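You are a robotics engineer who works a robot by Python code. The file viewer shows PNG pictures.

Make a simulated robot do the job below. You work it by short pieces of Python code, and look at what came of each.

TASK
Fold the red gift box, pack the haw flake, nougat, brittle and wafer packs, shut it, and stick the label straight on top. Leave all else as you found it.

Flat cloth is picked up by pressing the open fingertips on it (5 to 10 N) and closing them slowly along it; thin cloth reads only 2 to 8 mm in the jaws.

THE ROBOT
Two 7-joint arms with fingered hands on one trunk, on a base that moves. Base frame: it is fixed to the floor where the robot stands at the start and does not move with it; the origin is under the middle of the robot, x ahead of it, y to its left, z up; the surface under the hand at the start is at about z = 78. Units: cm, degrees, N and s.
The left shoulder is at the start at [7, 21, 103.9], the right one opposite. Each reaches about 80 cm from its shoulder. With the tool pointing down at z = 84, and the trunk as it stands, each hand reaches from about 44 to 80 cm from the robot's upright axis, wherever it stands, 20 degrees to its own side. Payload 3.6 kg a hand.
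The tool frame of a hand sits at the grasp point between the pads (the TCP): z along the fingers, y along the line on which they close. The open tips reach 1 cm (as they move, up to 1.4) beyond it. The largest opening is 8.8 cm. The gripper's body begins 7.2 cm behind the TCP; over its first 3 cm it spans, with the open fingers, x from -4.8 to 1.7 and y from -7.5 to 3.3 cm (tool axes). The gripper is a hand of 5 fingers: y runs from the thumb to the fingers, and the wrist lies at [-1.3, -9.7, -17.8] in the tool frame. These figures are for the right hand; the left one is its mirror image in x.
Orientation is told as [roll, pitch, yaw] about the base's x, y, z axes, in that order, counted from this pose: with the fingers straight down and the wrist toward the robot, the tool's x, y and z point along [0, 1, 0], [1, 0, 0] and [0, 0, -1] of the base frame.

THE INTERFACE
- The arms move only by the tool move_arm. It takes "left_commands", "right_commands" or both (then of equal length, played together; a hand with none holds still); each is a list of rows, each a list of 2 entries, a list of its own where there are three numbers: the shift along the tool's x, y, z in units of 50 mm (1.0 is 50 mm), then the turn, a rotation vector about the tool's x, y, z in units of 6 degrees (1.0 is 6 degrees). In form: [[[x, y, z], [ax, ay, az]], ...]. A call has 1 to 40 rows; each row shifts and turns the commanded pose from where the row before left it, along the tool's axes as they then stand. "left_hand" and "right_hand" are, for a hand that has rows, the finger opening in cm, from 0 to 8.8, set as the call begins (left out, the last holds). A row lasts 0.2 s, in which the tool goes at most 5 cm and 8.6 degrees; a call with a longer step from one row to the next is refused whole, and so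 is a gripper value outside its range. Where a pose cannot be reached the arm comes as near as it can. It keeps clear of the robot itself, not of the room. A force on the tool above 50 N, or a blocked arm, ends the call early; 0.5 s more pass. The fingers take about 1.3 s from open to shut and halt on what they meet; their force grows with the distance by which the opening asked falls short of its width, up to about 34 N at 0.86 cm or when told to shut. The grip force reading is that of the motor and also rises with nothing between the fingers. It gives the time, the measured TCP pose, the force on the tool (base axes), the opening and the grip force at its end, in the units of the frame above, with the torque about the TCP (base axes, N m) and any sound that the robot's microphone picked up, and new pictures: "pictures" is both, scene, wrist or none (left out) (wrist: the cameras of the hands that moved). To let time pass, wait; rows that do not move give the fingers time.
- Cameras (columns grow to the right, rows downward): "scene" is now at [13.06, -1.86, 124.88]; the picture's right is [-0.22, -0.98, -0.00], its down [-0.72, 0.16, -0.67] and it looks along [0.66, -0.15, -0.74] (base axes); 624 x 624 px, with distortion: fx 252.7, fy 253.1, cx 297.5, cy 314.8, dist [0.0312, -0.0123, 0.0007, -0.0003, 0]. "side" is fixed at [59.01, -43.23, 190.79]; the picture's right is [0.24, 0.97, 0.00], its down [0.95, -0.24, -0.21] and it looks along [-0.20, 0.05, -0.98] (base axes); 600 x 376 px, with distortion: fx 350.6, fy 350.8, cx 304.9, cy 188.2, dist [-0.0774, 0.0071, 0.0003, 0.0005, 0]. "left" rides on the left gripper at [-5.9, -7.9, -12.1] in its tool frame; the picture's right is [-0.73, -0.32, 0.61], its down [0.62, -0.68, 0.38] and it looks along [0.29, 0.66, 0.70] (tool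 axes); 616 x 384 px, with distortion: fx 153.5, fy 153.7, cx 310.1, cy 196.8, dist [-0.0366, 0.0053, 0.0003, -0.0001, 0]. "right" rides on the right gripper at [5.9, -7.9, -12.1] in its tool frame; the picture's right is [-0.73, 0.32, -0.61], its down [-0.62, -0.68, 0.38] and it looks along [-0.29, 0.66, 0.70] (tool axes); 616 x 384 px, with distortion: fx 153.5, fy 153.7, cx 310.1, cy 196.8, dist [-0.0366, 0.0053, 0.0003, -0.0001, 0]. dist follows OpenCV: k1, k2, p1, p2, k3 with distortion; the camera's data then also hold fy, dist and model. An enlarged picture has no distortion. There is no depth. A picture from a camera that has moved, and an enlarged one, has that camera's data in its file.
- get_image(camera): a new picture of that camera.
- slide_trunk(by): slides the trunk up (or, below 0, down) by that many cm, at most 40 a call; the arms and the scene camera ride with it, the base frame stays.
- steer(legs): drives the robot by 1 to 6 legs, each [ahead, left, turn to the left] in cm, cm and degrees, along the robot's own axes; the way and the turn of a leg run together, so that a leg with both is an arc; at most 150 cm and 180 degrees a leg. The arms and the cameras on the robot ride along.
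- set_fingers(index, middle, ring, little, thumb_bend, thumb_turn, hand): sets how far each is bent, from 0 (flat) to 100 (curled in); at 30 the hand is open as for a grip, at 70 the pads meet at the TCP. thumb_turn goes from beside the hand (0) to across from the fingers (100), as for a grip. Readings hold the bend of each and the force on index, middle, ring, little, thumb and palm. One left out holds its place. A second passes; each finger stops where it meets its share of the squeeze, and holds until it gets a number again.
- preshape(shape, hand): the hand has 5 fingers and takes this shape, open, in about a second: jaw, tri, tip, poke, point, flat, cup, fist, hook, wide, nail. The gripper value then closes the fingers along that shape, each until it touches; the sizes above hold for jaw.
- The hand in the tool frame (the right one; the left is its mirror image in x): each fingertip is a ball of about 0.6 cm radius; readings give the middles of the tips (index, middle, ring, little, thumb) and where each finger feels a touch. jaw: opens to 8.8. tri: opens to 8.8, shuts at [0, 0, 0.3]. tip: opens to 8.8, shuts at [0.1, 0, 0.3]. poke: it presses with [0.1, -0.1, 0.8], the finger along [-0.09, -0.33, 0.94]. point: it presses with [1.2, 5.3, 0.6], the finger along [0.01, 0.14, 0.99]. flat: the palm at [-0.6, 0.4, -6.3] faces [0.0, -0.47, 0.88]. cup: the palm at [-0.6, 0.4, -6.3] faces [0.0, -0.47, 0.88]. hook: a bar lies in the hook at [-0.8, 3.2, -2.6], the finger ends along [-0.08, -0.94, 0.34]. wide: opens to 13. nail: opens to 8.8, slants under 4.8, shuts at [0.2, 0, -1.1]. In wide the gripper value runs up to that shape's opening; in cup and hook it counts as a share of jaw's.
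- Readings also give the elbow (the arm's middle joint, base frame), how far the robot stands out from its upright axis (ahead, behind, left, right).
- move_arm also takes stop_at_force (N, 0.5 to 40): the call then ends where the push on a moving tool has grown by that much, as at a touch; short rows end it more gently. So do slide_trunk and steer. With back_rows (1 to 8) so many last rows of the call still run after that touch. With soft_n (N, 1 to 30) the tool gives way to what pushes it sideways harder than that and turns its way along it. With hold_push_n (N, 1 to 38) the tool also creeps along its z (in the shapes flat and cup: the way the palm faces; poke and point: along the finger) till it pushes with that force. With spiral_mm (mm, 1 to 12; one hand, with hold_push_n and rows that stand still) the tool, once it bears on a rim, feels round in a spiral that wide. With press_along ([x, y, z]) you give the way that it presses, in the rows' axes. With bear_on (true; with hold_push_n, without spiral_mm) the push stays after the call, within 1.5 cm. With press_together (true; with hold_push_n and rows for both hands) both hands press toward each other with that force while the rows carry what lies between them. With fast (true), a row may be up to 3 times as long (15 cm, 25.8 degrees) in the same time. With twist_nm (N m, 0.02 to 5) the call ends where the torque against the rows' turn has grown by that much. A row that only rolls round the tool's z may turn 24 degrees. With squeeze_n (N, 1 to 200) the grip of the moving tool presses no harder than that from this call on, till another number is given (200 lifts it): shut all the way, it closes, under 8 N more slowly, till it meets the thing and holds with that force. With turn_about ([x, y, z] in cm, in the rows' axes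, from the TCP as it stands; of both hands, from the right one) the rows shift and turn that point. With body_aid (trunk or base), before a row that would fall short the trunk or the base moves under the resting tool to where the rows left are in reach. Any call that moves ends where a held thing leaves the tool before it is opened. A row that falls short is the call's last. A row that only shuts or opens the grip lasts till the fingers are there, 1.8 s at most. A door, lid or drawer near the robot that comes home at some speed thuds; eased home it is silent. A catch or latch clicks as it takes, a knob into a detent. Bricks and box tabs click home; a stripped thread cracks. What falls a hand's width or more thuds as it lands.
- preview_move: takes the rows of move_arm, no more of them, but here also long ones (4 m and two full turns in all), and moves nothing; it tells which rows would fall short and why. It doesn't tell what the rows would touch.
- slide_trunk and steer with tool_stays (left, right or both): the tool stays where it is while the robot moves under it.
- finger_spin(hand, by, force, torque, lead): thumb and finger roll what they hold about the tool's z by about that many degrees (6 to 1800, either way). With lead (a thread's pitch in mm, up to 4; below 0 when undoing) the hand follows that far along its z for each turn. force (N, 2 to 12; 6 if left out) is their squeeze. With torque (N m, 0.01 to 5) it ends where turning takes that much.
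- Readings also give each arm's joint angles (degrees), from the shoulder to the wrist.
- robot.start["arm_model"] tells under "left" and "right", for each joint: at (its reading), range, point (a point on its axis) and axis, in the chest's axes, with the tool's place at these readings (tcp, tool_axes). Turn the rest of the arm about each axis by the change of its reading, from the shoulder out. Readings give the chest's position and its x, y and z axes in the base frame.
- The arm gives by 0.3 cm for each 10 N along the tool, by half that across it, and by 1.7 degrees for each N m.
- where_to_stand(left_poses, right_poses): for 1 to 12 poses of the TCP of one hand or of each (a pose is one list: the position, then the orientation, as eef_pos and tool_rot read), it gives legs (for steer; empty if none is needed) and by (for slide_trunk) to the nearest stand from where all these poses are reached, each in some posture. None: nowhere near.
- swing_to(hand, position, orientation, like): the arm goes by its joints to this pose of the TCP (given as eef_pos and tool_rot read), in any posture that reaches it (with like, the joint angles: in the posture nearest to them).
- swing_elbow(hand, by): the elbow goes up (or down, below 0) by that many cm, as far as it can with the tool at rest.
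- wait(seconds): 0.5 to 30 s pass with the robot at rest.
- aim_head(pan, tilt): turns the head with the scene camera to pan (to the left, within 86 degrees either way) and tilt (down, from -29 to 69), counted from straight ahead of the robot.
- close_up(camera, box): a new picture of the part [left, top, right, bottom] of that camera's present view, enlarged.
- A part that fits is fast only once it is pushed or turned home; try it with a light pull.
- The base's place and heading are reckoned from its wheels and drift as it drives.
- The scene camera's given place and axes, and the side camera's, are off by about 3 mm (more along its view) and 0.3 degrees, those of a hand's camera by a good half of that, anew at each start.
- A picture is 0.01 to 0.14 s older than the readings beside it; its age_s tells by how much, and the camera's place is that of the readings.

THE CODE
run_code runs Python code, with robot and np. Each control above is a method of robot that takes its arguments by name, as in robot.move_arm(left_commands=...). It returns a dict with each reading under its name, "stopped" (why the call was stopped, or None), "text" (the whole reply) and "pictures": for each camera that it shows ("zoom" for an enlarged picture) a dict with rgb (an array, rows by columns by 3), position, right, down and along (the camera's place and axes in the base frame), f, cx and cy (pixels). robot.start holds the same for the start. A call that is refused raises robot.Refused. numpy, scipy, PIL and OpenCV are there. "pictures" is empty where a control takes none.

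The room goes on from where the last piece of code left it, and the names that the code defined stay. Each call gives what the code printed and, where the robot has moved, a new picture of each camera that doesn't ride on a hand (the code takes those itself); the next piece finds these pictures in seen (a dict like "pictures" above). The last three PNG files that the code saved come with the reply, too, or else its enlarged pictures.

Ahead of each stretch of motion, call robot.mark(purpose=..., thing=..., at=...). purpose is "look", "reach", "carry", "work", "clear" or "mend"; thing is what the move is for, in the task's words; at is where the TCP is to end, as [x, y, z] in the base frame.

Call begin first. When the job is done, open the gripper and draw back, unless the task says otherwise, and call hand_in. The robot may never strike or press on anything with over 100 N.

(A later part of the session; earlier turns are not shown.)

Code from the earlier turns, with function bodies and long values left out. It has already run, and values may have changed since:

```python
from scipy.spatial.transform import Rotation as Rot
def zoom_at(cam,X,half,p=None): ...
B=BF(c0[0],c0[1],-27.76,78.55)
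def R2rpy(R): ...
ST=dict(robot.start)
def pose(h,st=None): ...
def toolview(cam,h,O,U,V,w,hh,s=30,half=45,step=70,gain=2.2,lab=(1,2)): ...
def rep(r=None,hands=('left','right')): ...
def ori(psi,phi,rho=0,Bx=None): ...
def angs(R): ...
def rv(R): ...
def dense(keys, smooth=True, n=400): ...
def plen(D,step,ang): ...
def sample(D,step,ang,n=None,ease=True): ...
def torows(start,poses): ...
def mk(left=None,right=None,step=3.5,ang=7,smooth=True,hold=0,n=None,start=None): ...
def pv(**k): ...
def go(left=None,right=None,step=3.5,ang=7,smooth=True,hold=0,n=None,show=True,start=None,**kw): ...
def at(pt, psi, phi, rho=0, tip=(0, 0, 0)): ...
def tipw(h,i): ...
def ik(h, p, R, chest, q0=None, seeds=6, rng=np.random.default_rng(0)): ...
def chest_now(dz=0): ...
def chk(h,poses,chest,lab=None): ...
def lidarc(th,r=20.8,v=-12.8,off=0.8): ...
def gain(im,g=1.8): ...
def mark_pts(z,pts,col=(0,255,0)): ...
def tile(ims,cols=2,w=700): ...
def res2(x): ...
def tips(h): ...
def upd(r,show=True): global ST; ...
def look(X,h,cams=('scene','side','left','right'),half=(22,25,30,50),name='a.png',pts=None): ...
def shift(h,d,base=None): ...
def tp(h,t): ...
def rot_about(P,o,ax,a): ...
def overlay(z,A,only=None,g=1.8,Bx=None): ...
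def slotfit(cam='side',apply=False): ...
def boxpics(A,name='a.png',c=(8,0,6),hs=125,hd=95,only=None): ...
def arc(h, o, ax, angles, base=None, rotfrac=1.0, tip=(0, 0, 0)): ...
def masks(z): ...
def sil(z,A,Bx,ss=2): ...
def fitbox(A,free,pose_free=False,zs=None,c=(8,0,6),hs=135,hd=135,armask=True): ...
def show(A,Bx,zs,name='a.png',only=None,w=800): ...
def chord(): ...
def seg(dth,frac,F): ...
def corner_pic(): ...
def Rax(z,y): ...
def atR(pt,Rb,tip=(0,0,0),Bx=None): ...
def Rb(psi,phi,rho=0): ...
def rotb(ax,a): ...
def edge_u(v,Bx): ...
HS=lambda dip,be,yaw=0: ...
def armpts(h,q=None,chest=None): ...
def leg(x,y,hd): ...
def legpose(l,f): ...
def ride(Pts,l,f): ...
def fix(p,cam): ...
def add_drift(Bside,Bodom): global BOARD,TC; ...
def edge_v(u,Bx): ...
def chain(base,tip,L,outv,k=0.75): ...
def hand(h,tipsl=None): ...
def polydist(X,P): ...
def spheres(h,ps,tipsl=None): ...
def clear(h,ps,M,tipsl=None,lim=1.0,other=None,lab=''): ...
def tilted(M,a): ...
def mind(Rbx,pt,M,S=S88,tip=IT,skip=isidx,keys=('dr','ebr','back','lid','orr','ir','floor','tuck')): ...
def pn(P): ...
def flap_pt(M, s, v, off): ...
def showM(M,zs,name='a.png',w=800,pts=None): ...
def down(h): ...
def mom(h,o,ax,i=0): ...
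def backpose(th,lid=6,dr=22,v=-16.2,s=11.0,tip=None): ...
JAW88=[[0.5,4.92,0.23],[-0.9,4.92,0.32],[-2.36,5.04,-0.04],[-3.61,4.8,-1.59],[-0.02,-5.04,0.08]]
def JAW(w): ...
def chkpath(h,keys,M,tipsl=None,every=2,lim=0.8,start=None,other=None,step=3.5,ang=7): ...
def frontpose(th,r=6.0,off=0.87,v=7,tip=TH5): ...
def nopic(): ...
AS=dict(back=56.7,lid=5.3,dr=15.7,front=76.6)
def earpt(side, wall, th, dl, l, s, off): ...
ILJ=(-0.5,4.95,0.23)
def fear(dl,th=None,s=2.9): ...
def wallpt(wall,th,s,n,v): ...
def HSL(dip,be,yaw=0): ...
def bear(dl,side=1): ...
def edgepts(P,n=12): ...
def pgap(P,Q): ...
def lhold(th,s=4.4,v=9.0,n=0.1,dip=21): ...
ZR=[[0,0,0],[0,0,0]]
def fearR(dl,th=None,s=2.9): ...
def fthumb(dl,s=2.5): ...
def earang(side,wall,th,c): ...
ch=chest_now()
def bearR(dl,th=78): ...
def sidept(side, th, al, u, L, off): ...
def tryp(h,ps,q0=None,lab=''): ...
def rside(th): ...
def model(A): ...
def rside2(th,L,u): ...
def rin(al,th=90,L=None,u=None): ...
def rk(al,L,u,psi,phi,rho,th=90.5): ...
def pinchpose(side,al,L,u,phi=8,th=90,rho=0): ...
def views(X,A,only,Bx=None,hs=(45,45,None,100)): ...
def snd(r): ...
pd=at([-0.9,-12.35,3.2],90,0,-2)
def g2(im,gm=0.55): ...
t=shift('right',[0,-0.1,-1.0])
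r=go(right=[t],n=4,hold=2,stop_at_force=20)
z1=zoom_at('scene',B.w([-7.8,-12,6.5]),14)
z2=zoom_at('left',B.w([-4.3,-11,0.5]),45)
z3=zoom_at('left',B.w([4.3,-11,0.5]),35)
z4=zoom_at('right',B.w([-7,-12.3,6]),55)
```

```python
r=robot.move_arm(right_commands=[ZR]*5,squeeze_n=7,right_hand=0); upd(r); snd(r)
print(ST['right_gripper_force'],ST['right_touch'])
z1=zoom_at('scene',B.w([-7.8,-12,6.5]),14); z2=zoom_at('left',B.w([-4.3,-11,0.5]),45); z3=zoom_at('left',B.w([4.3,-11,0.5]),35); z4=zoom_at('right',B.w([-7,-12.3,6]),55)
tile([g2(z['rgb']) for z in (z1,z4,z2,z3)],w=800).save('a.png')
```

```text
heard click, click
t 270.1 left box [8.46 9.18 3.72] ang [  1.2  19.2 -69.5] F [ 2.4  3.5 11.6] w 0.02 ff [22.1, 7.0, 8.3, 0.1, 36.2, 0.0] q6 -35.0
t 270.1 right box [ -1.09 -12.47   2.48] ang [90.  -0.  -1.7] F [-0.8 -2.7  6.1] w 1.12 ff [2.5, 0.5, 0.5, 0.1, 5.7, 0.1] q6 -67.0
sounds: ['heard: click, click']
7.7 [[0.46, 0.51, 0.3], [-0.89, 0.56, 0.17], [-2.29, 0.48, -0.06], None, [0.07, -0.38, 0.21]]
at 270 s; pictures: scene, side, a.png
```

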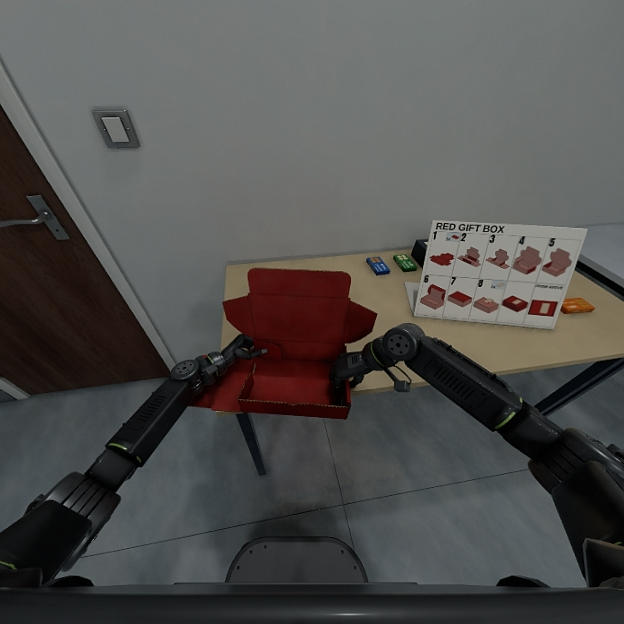

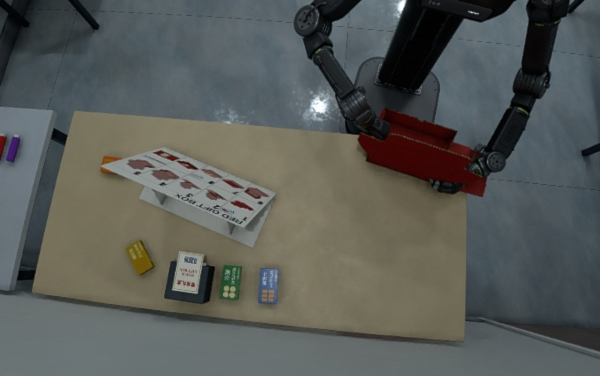

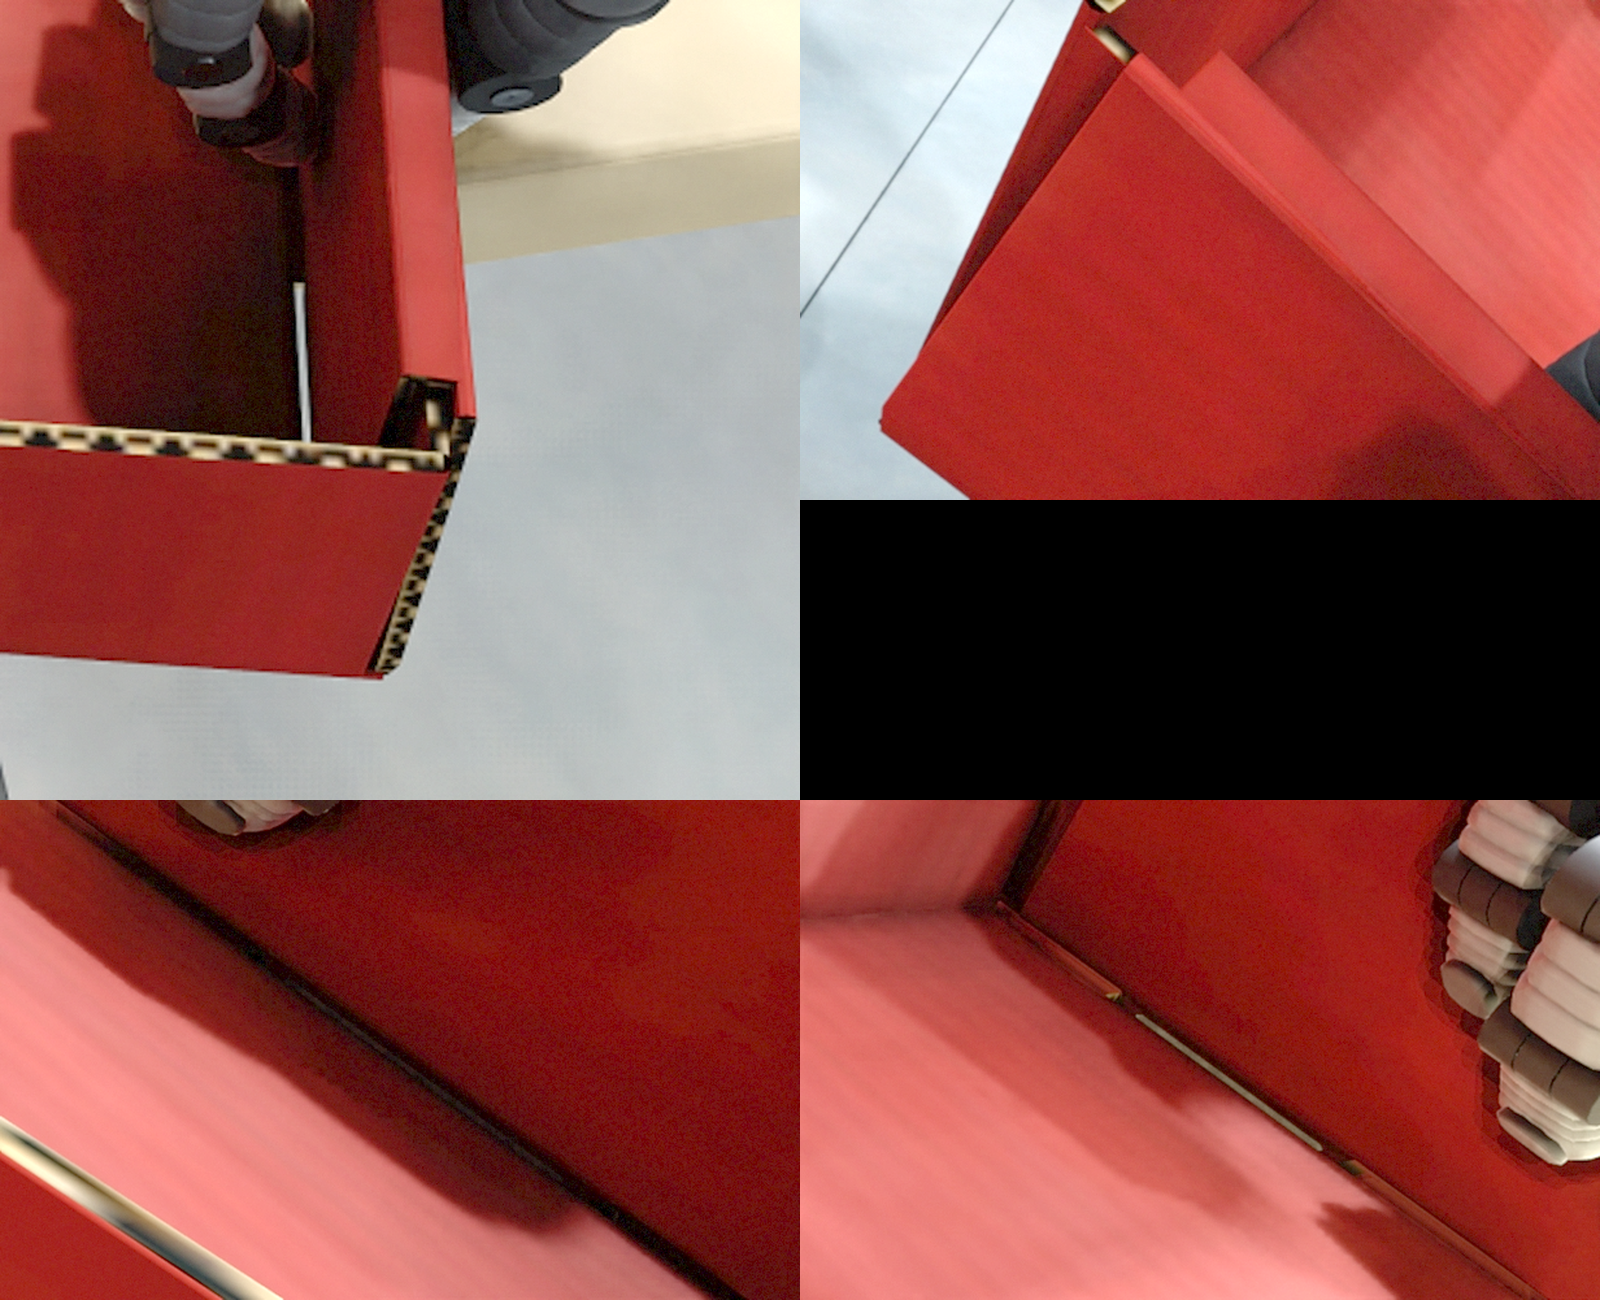

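```python
t=shift('right',[0,0,-1.3])
r=go(right=[t],n=5,hold=2,stop_at_force=12); snd(r); rep()
print(ST['right_gripper_force'],ST['right_touch'])
z1=zoom_at('scene',B.w([-3.8,-12,6.5]),20); z2=zoom_at('left',B.w([-4.3,-11,0.5]),45); z3=zoom_at('left',B.w([4.3,-11,0.5]),35); z4=zoom_at('right',B.w([-5,-12.3,6]),85)
tile([g2(z['rgb']) for z in (z1,z4,z2,z3)],w=800).save('a.png')
```

```text
t 271.6 right box [ -1.11 -12.47   1.18] ang [89.9  0.1 -1.7] F [ 0.8 -1.6  6.5] w 1.12 ff [2.1, 0.8, 0.4, 0.1, 5.6, 0.0] q6 -65.8
sounds: []
t 271.6 left box [8.46 9.18 3.71] ang [  1.2  19.1 -69.5] F [ 3.2  2.8 11.4] w 0.04 ff [22.4, 7.1, 8.3, 0.0, 36.4, 0.0] q6 -35.0
t 271.6 right box [ -1.11 -12.47   1.18] ang [89.9  0.1 -1.7] F [ 0.8 -1.6  6.5] w 1.12 ff [2.1, 0.8, 0.4, 0.1, 5.6, 0.0] q6 -65.8
6.9 [[0.53, 0.45, 0.22], [-1.06, 0.5, 0.28], [-2.33, 0.48, 0.04], None, [0.08, -0.43, 0.13]]
at 272 s; pictures: scene, side, a.png
```

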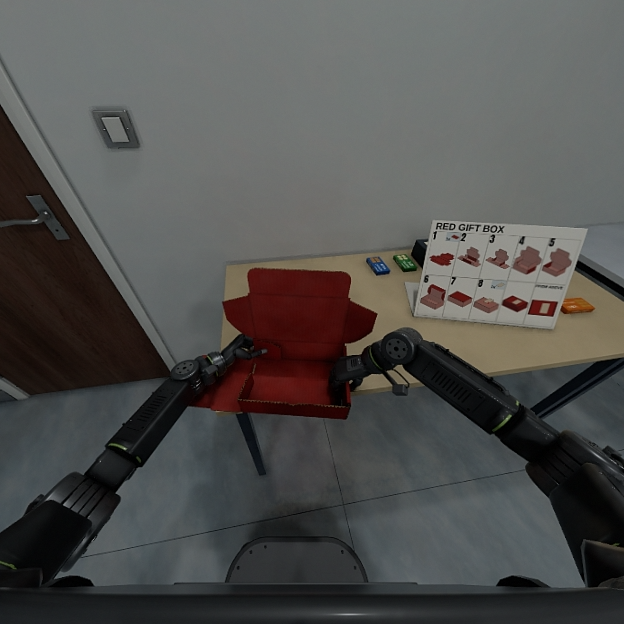

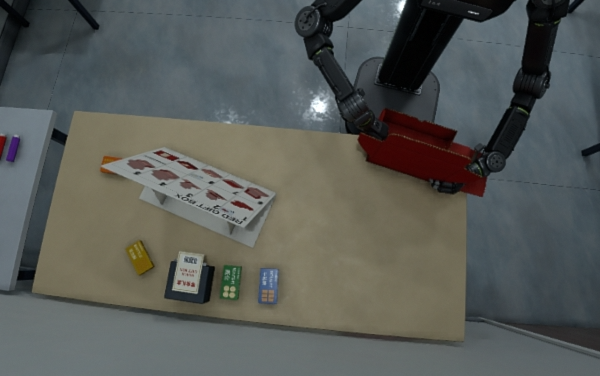

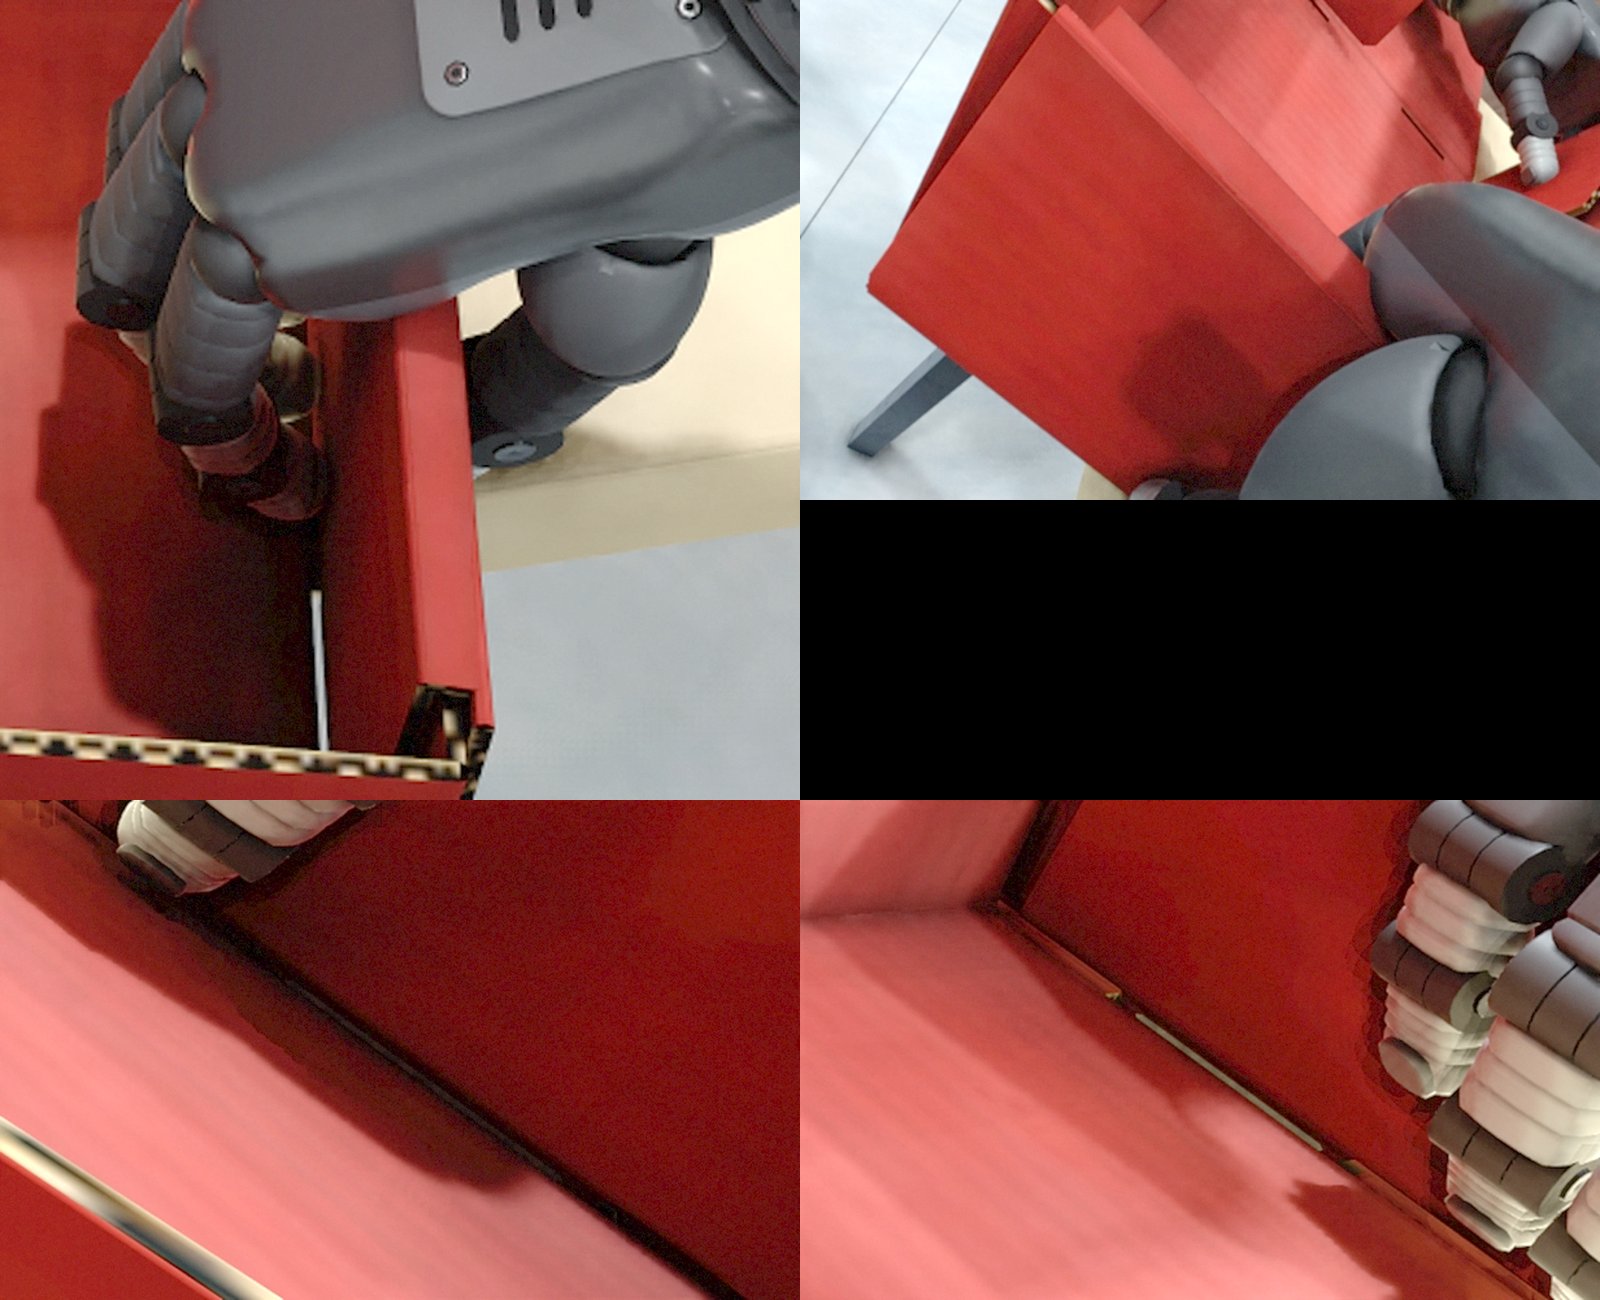

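```python
p,R=pose('right'); t=(p,Rot.from_rotvec(B.R@np.array([1.,0,0])*np.radians(9)).as_matrix()@R); print(angs(t[1]))
r=go(right=[t],n=6,hold=2,stop_at_force=12); snd(r); rep()
print(ST['right_gripper_force'],ST['right_touch'])
z1=zoom_at('scene',B.w([-3.8,-12,6.5]),20); z2=zoom_at('left',B.w([-4.3,-11,0.5]),45); z3=zoom_at('left',B.w([4.3,-11,0.5]),35); z4=zoom_at('right',B.w([-5,-12.3,6]),85)
tile([g2(z['rgb']) for z in (z1,z4,z2,z3)],w=800).save('a.png')
```

```text
[89.91  9.1  -1.69]
t 273.4 right box [ -1.02 -12.31   1.23] ang [90.2  8.3 -1.8] F [-2.1  2.5  9.2] w 1.12 ff [0.6, 0.2, 0.1, 1.1, 6.3, 8.3] q6 -62.1
sounds: []
t 273.4 left box [8.38 9.14 3.55] ang [  1.4  18.9 -69.7] F [ 2.5  2.1 11.8] w 0.16 ff [22.1, 9.8, 5.9, 0.1, 36.1, 0.1] q6 -35.0
t 273.4 right box [ -1.02 -12.31   1.23] ang [90.2  8.3 -1.8] F [-2.1  2.5  9.2] w 1.12 ff [0.6, 0.2, 0.1, 1.1, 6.3, 8.3] q6 -62.1
7.0 [[0.58, 0.36, 0.21], None, None, [-4.15, 1.09, -5.98], [0.13, -0.5, 0.2]]
at 273 s; pictures: scene, side, a.png
```

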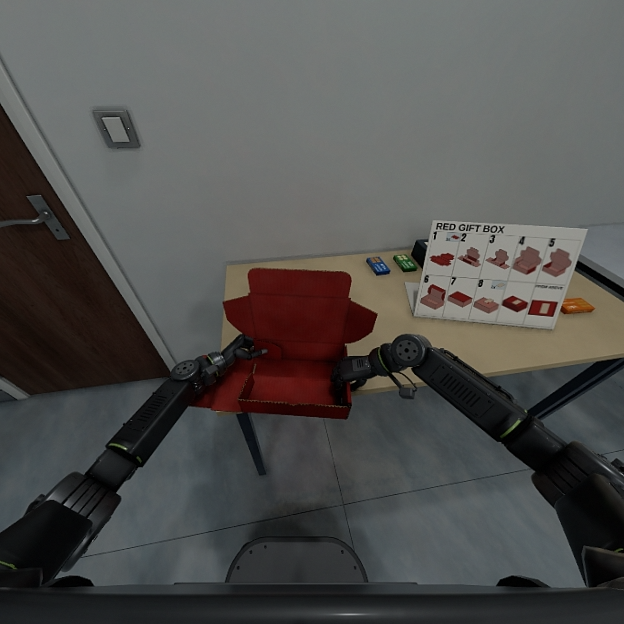

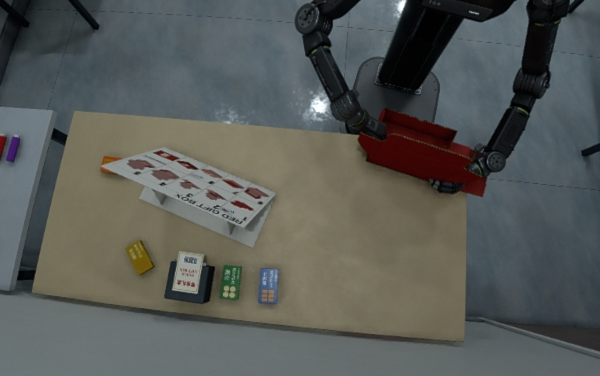

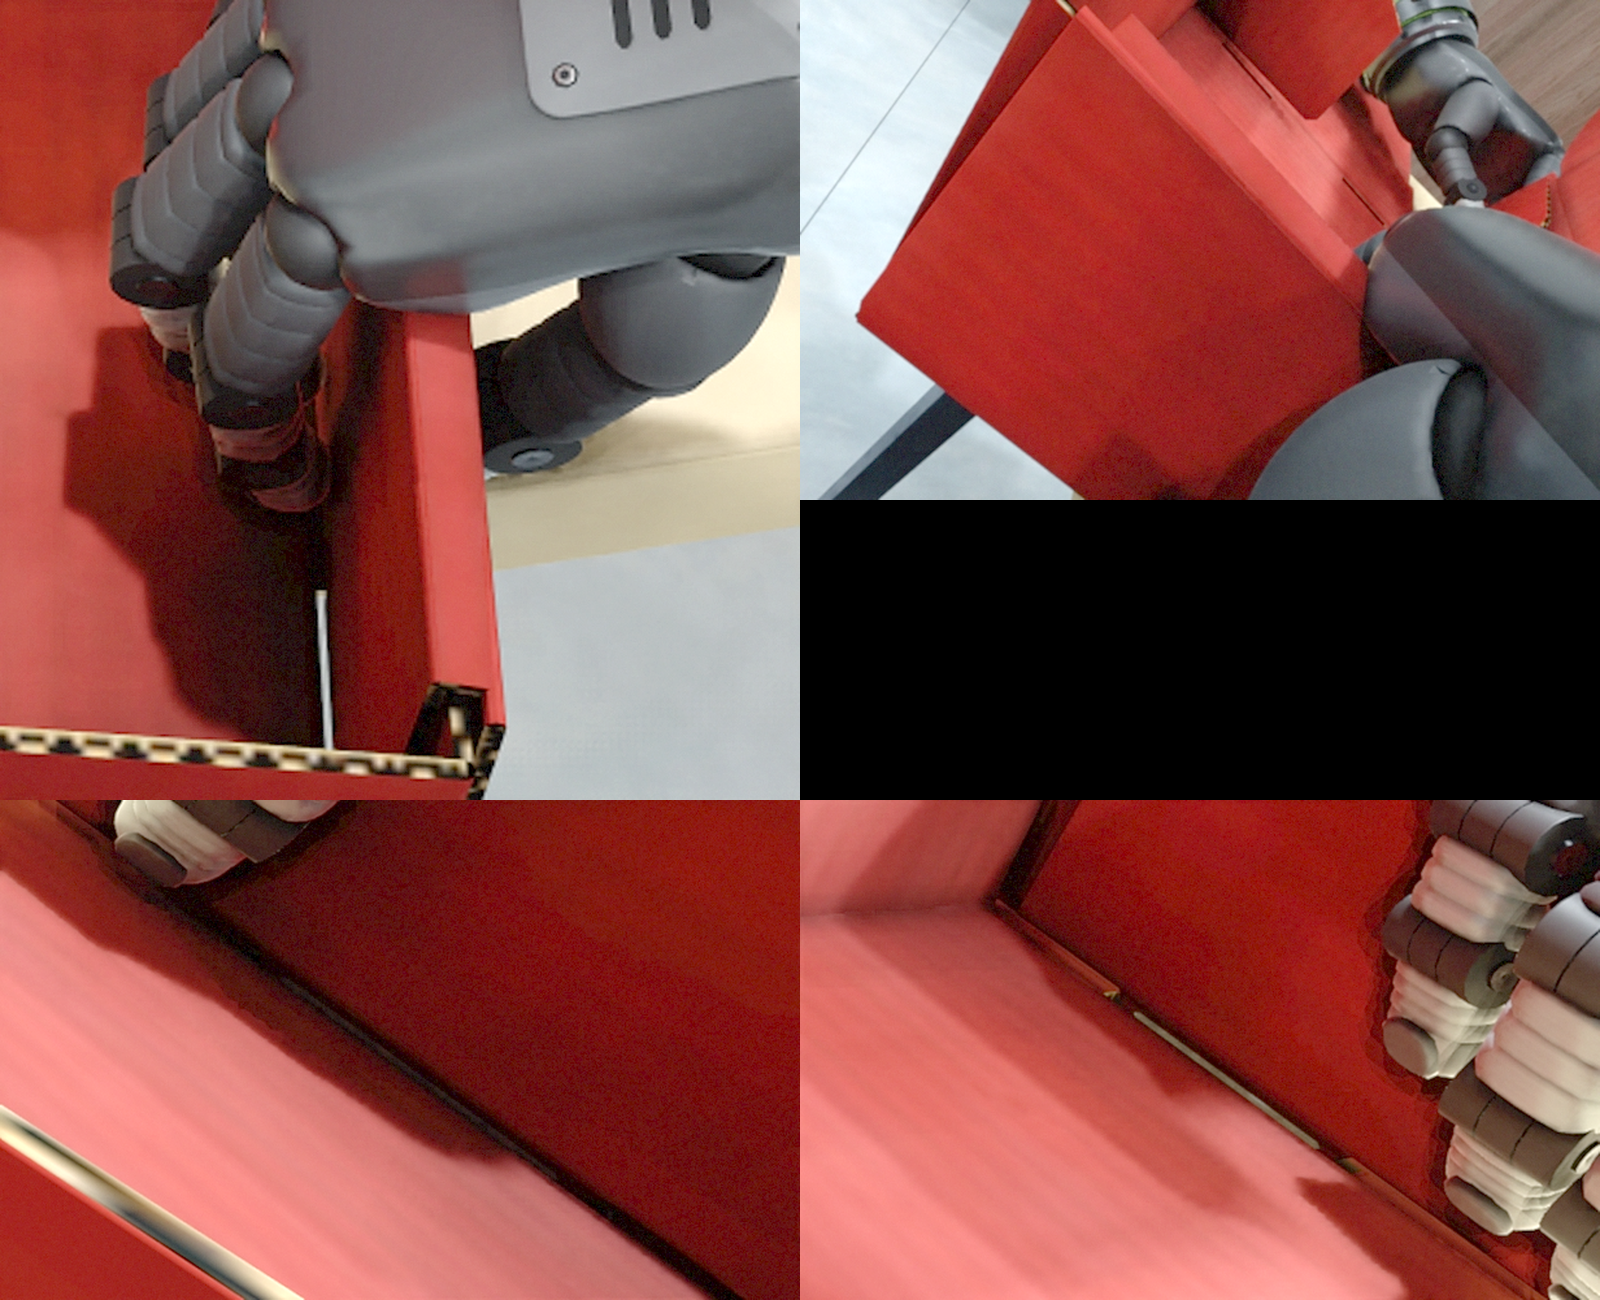

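```python
AS.update(orr=90,ir=180,efr=90,ebr=90,front=86,back=85)
A,Bx,zs=fitbox(AS,['back','front'],True); B.set(Bx.x,Bx.y,Bx.a); AS.update(back=A['back'],front=A['front'])
hold=at([1.0,-4.0,1.3],78,2)
M=model(AS)
clear('right',at([1.0,-4.0,0.8],78,2),M,JAW88,lim=2.0,lab='hold')
keys=[at([-1.1,-12.3,4.5],88,3,-1),at([-1.0,-11.8,9.5],85,2),at([-0.2,-7.5,10.6],81,2),at([0.8,-4.3,7.5],78,2),hold]
chkpath('right',keys,M,lambda t: JAW(np.interp(t,[0,0.15],[1.1,8.8])),lim=1.5,other=spheres('left',pose('left'))[:2])
for ps in keys: tryp('right',ps)
print([round(edge_u(v,B),1) for v in (12,0,-9)],[round(edge_v(u,B),1) for u in (-8,0,8)])
```

```text
{'back': 83.9, 'front': 86.0} pose shift [-0.18  0.02 -0.42]
hold thumb3-floor -0.3, middle3-floor -0.2, index3-floor -0.1, thumb3-table 0.0, middle3-table 0.2, ring3-floor 0.2, index3-table 0.3, ring3-table 0.5, middle2-floor 0.9
right 8 rows; near: {'ebr': (0.3, 'ring3', '1/8'), 'efr': (0.3, 'thumb3', '1/8'), 'or': (0.1, 'thumb3', '1/8'), 'ir': (-0.0, 'ring3', '1/8'), 'floor': (0.2, 'thumb3', '8/8'), 'table': (0.5, 'thumb3', '8/8')}
 [ -1.1 -12.3   4.5] [ 58.  51. -79. 102.  95. -48. -47.] e0.00 m33
 [ -1.  -11.8   9.5] [ 69.  53. -84. 106.  97. -49. -37.] e0.00 m32
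 [-0.2 -7.5 10.6] [ 71.  47. -85. 106.  90. -48. -24.] e0.00 m33
 [ 0.8 -4.3  7.5] [ 67.  40. -84. 101.  82. -46. -18.] e0.00 m35
 [ 1.  -4.   1.3] [ 57.  36. -80.  94.  78. -44. -24.] e0.00 m37
[np.float64(-6.7), np.float64(-3.9), np.float64(-1.9)] [np.float64(19.4), np.float64(21.2), np.float64(23.0)]
at 273 s; pictures: 731_zoom.png, 733_zoom.png
```

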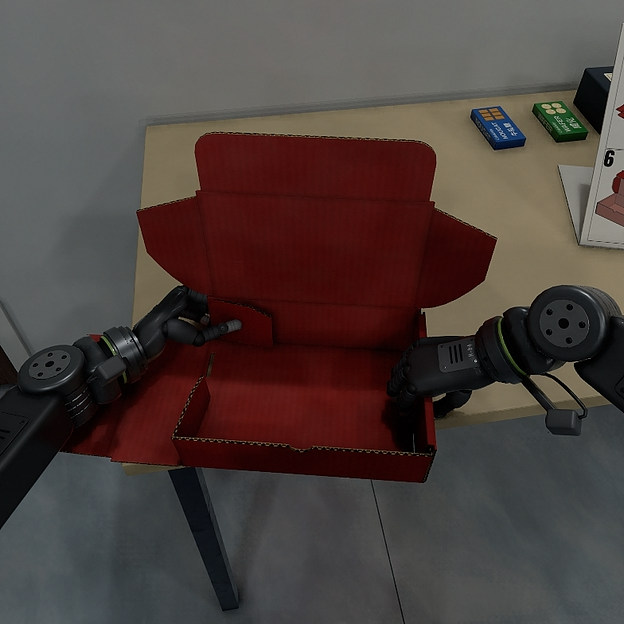

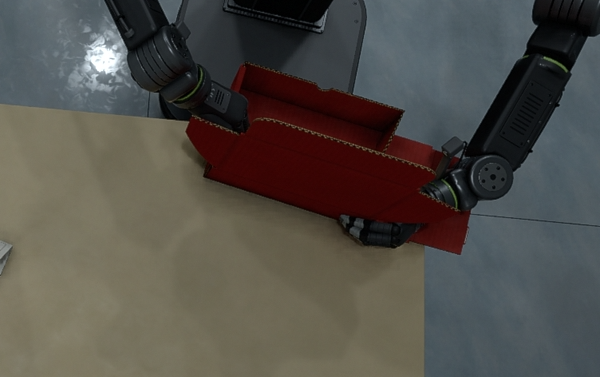

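```python
robot.mark(purpose='reach',thing='floor of the red gift box (hold it)',at=list(hold[0]))
r=go(right=keys,step=2.6,right_hand=8.8,squeeze_n=200); snd(r)
r=robot.move_arm(right_commands=[ZR]*7,hold_push_n=20,press_along=down('right'),bear_on=True); upd(r); snd(r)
A,Bx,zs=fitbox(AS,['back','front'],True)
z1=zoom_at('scene',B.w([-3.8,-12,6.5]),30); z3=zoom_at('left',B.w([4.3,-11,0.5]),45)
tile([overlay(z,A,Bx=Bx) for z in zs[:2]]+[g2(z['rgb']) for z in (z1,z3)],w=800).save('a.png')
```

```text
t 276.9 right box [ 1.21 -4.23  1.26] ang [77.6  2.7  0.1] F [ 0.2  0.2 -1.2] w 8.24 ff [0.0, 0.0, 0.0, 0.0, 0.0, 0.1] q6 -58.0
sounds: []
t 279.0 left box [8.43 9.26 3.68] ang [  1.5  18.9 -69.4] F [ 1.6  1.1 11.2] w 0.14 ff [24.3, 7.9, 1.5, 0.0, 33.2, 0.1] q6 -35.1
t 279.0 right box [ 1.28 -4.16  0.91] ang [77.5  2.3  0. ] F [-0.3  1.4 19.8] w 8.18 ff [0.1, 5.5, 0.1, 0.0, 14.1, 0.0] q6 -57.9
sounds: []
{'back': 84.1, 'front': 86.1} pose shift [-0.04 -0.04 -0.01]
at 281 s; pictures: scene, side, a.png
```

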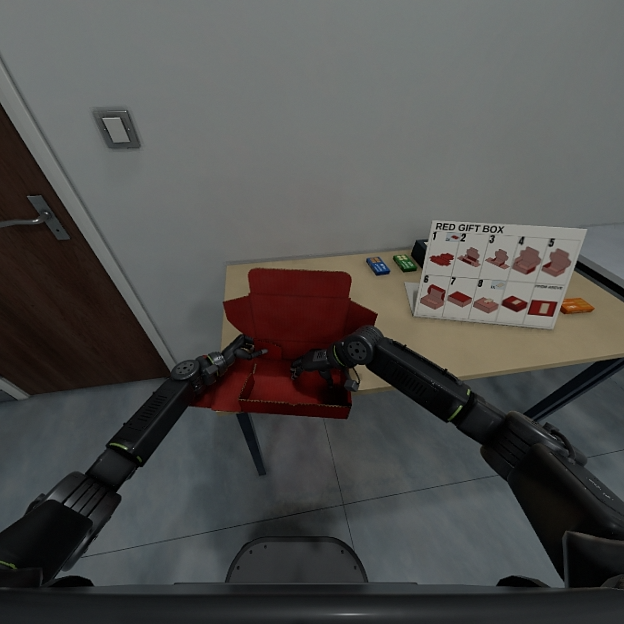

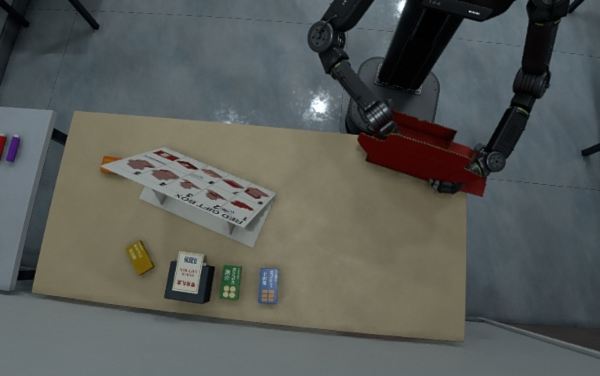

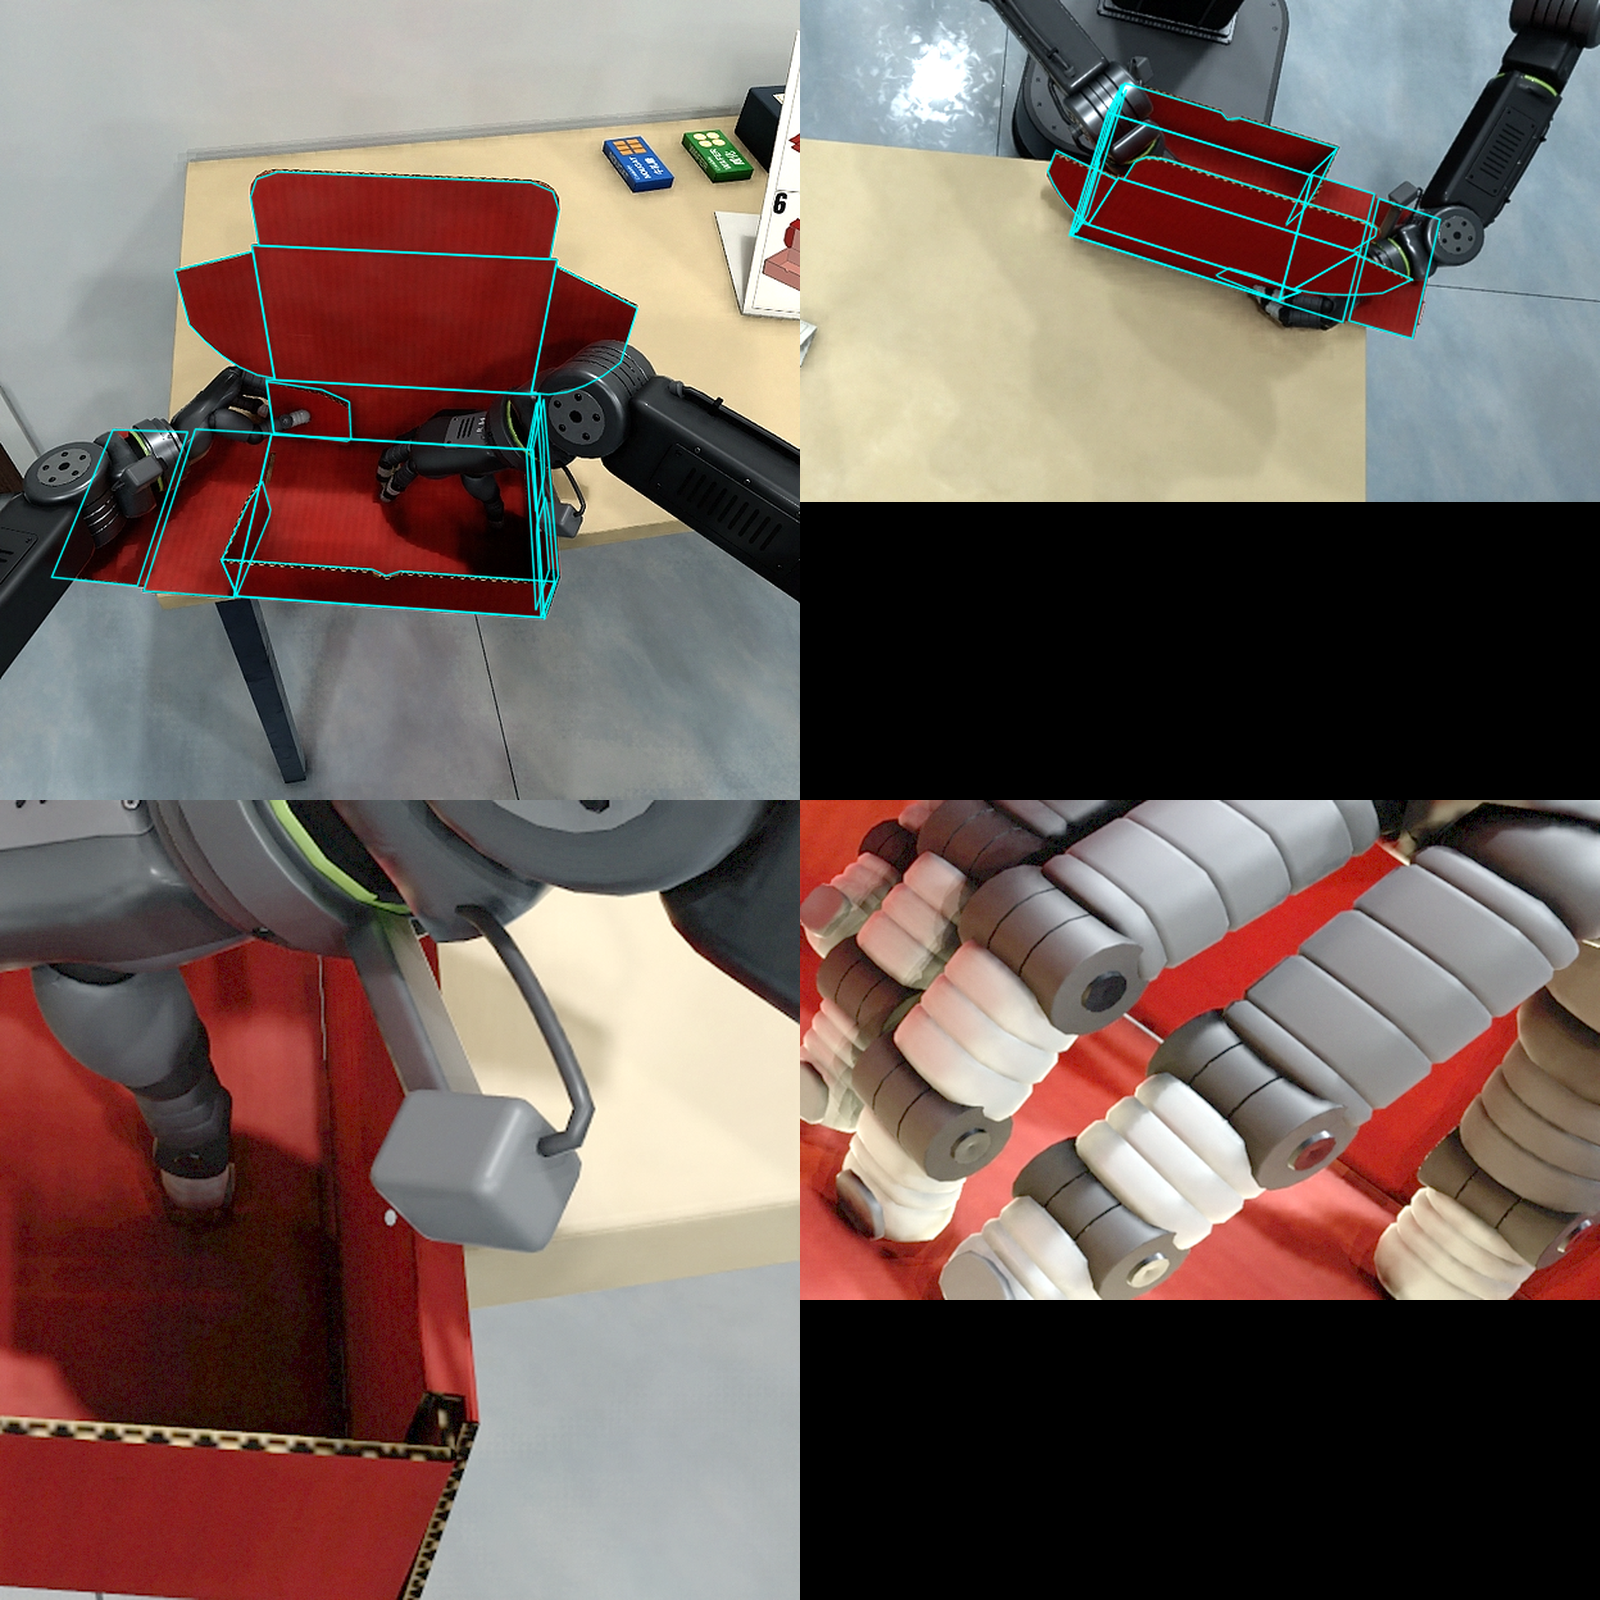

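```python
AS.update(ebl=102,efl=101,back=84,front=86)
def lk(th,al,L,u,psi,phi,rho,off=0.8): return at(sidept(1,th,al,u,L,off),-psi,phi,-rho,ILJ)
KL=[(lk(-6,0,5.0,1.5,0,3,72,1.3),0,0),(lk(0,0,5.0,1.5,0,3,72,1.6),0,0),(lk(10,0,5.1,1.5,2,5,71,1.3),10,0),(lk(20,0,5.2,1.3,6,8,70,1.0),20,0),(lk(35,0,5.2,0.8,13,12,66,0.9),35,0),(lk(50,0,5.0,0.3,22,17,60),50,0),(lk(65,0,4.8,-0.2,32,22,53),65,0),(lk(80,0,4.7,-0.6,42,27,45),80,0),(lk(88,6,4.8,-0.8,48,30,40),88,6),
    (lk(90,22,5.0,-1,56,30,32),90,22),(lk(90,45,5.3,-1,66,26,20),90,45),(lk(90,70,5.6,-1,77,19,9),90,70),(lk(90,92,5.7,-1.2,86,12,2),90,92),(lk(90,102,5.7,-1.3,90,10,-1),90,102)]
q=ST['left_joint angles']; oth=spheres('right',pose('right'))[:2]
for ps,th,al in KL:
    q,e,m=ik('left',*ps,ch,q)
    clear('left',ps,model({**AS,'ol':th,'il':al}),JAW88,lab='%d/%d %s e%.2f m%.0f'%(th,al,B.b(ps[0]).round(1),e,m),lim=1.3,other=oth)
s0=KL[0][0]
keys=[atR([8.4,12,4.8],HSL(21,-13,0)),atR([8.0,18,5.6],HSL(21,-6,0)),atR([5,29.5,5.5],HSL(20,-3,0),ILJ),shift('left',[0.3,5.4,4],s0),shift('left',[0,4.2,0.3],s0),s0]
chkpath('left',keys,model({**AS}),lambda t: JAW(np.interp(t,[0,0.2],[0.3,8.8])),lim=1.5,step=2.6)
for o,i in ((60,8),(70,10),(80,14),(90,20),(90,45)): print(round(min(pgap(model({**AS,'ol':o,'il':i})['il'],model(AS)[k]) for k in('dl','lid')),2),end=' ')
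```

```text
0/0 [-3.4 26.  -3.4] e0.00 m19 index1-il 0.7, index2-il 0.7
0/0 [-3.4 26.2 -2.4] e0.00 m19 index1-il -0.2, index2-il -0.2, index3-il 0.4, thumb2-il 0.9, thumb3-il 1.2
10/0 [-3.4 26.5  0.1] e0.00 m19 index2-il 0.0, index1-il 0.1, index3-il 0.2
20/0 [-3.5 26.5  2.5] e0.00 m18 index2-il 0.1, index3-il 0.1, index1-il 0.3
35/0 [-3.8 25.6  5.5] e0.00 m17 index3-il 0.2, index2-il 0.2, index1-il 0.7
50/0 [-3.8 23.9  7.7] e0.00 m16 index3-il 0.1, index2-il 0.3, index1-il 1.0, middle3-il 1.2
65/0 [-3.8 21.7  9.2] e0.00 m15 index3-il 0.0, index2-il 0.4, middle3-il 0.9, middle2-il 1.3
80/0 [-3.5 19.  10. ] e0.00 m16 index3-il 0.0, middle3-il 0.5, index2-il 0.6, middle2-il 1.1, ring3-il 1.3
88/6 [-3.2 16.9 10.3] e0.00 m16 index3-il -0.0, middle3-il 0.3, index2-il 0.7, ring3-il 0.8, middle2-il 1.0
90/22 [-2.9 15.2 10.5] e0.00 m18 index3-il -0.0, middle3-il -0.0, ring3-il 0.3, index2-il 0.8, middle2-il 0.8, ring2-il 1.3
90/45 [-2.3 13.5 10.2] e0.00 m22 middle3-il -0.2, index3-il -0.1, ring3-il 0.0, middle2-il 0.8, index2-il 0.9, ring2-il 1.1
90/70 [-1.5 12.   9.2] e0.00 m25 middle3-il -0.3, index3-il -0.1, ring3-il -0.1, middle2-il 0.8, index2-il 1.0, ring2-il 1.0
90/92 [-1.  11.4  7.7] e0.00 m26 middle3-il -0.3, index3-il -0.1, ring3-il 0.1, middle2-il 0.8, index2-il 0.9, ring2-il 1.1
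90/102 [-0.8 11.3  6.8] e0.00 m27 middle3-il -0.2, index3-il -0.1, ring3-il 0.2, middle2-il 0.9, index2-il 0.9, ring2-il 1.2
left 16 rows; near: {'back': (-0.4, 'index3', '1/16'), 'lid': (0.9, 'index1', '1/16'), 'dl': (0.9, 'index1', '1/16'), 'ebl': (-0.6, 'thumb2', '1/16'), 'il': (0.4, 'wrist', '1/16'), 'table': (1.1, 'little3', '1/16')}
1.83 1.1 1.05 1.07 1.07
at 281 s; pictures: none, as the robot has not moved
```

```python
robot.mark(purpose='reach',thing='left side wall of the red gift box',at=list(s0[0]))
r=go(left=keys,step=2.6,left_hand=8.8); snd(r); rep()
A,Bx,zs=fitbox(AS,['back','front','ebl','efl'],True)
show(A,Bx,zs)
print(B.b(tipw('left',0)))
```

```text
t 285.5 left box [-3.58 25.87 -3.85] ang [  0.2   2.6 -71.9] F [-0.4  0.  -0.7] w 8.18 ff [0.0, 0.1, 0.1, 0.0, 0.0, 0.1] q6 -56.5
sounds: []
t 285.5 left box [-3.58 25.87 -3.85] ang [  0.2   2.6 -71.9] F [-0.4  0.  -0.7] w 8.18 ff [0.0, 0.1, 0.1, 0.0, 0.0, 0.1] q6 -56.5
t 285.5 right box [ 1.2  -4.17  0.7 ] ang [77.4  2.1 -0.2] F [-2.  -0.7 19.7] w 8.06 ff [0.0, 5.3, 0.0, 0.0, 15.3, 0.0] q6 -58.1
{'back': 84.0, 'front': 86.4, 'ebl': 106.2, 'efl': 102.0} pose shift [-0.09  0.01  0.11]
[ 1.17 25.43 -3.21]
at 286 s; pictures: scene, side, a.png
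```

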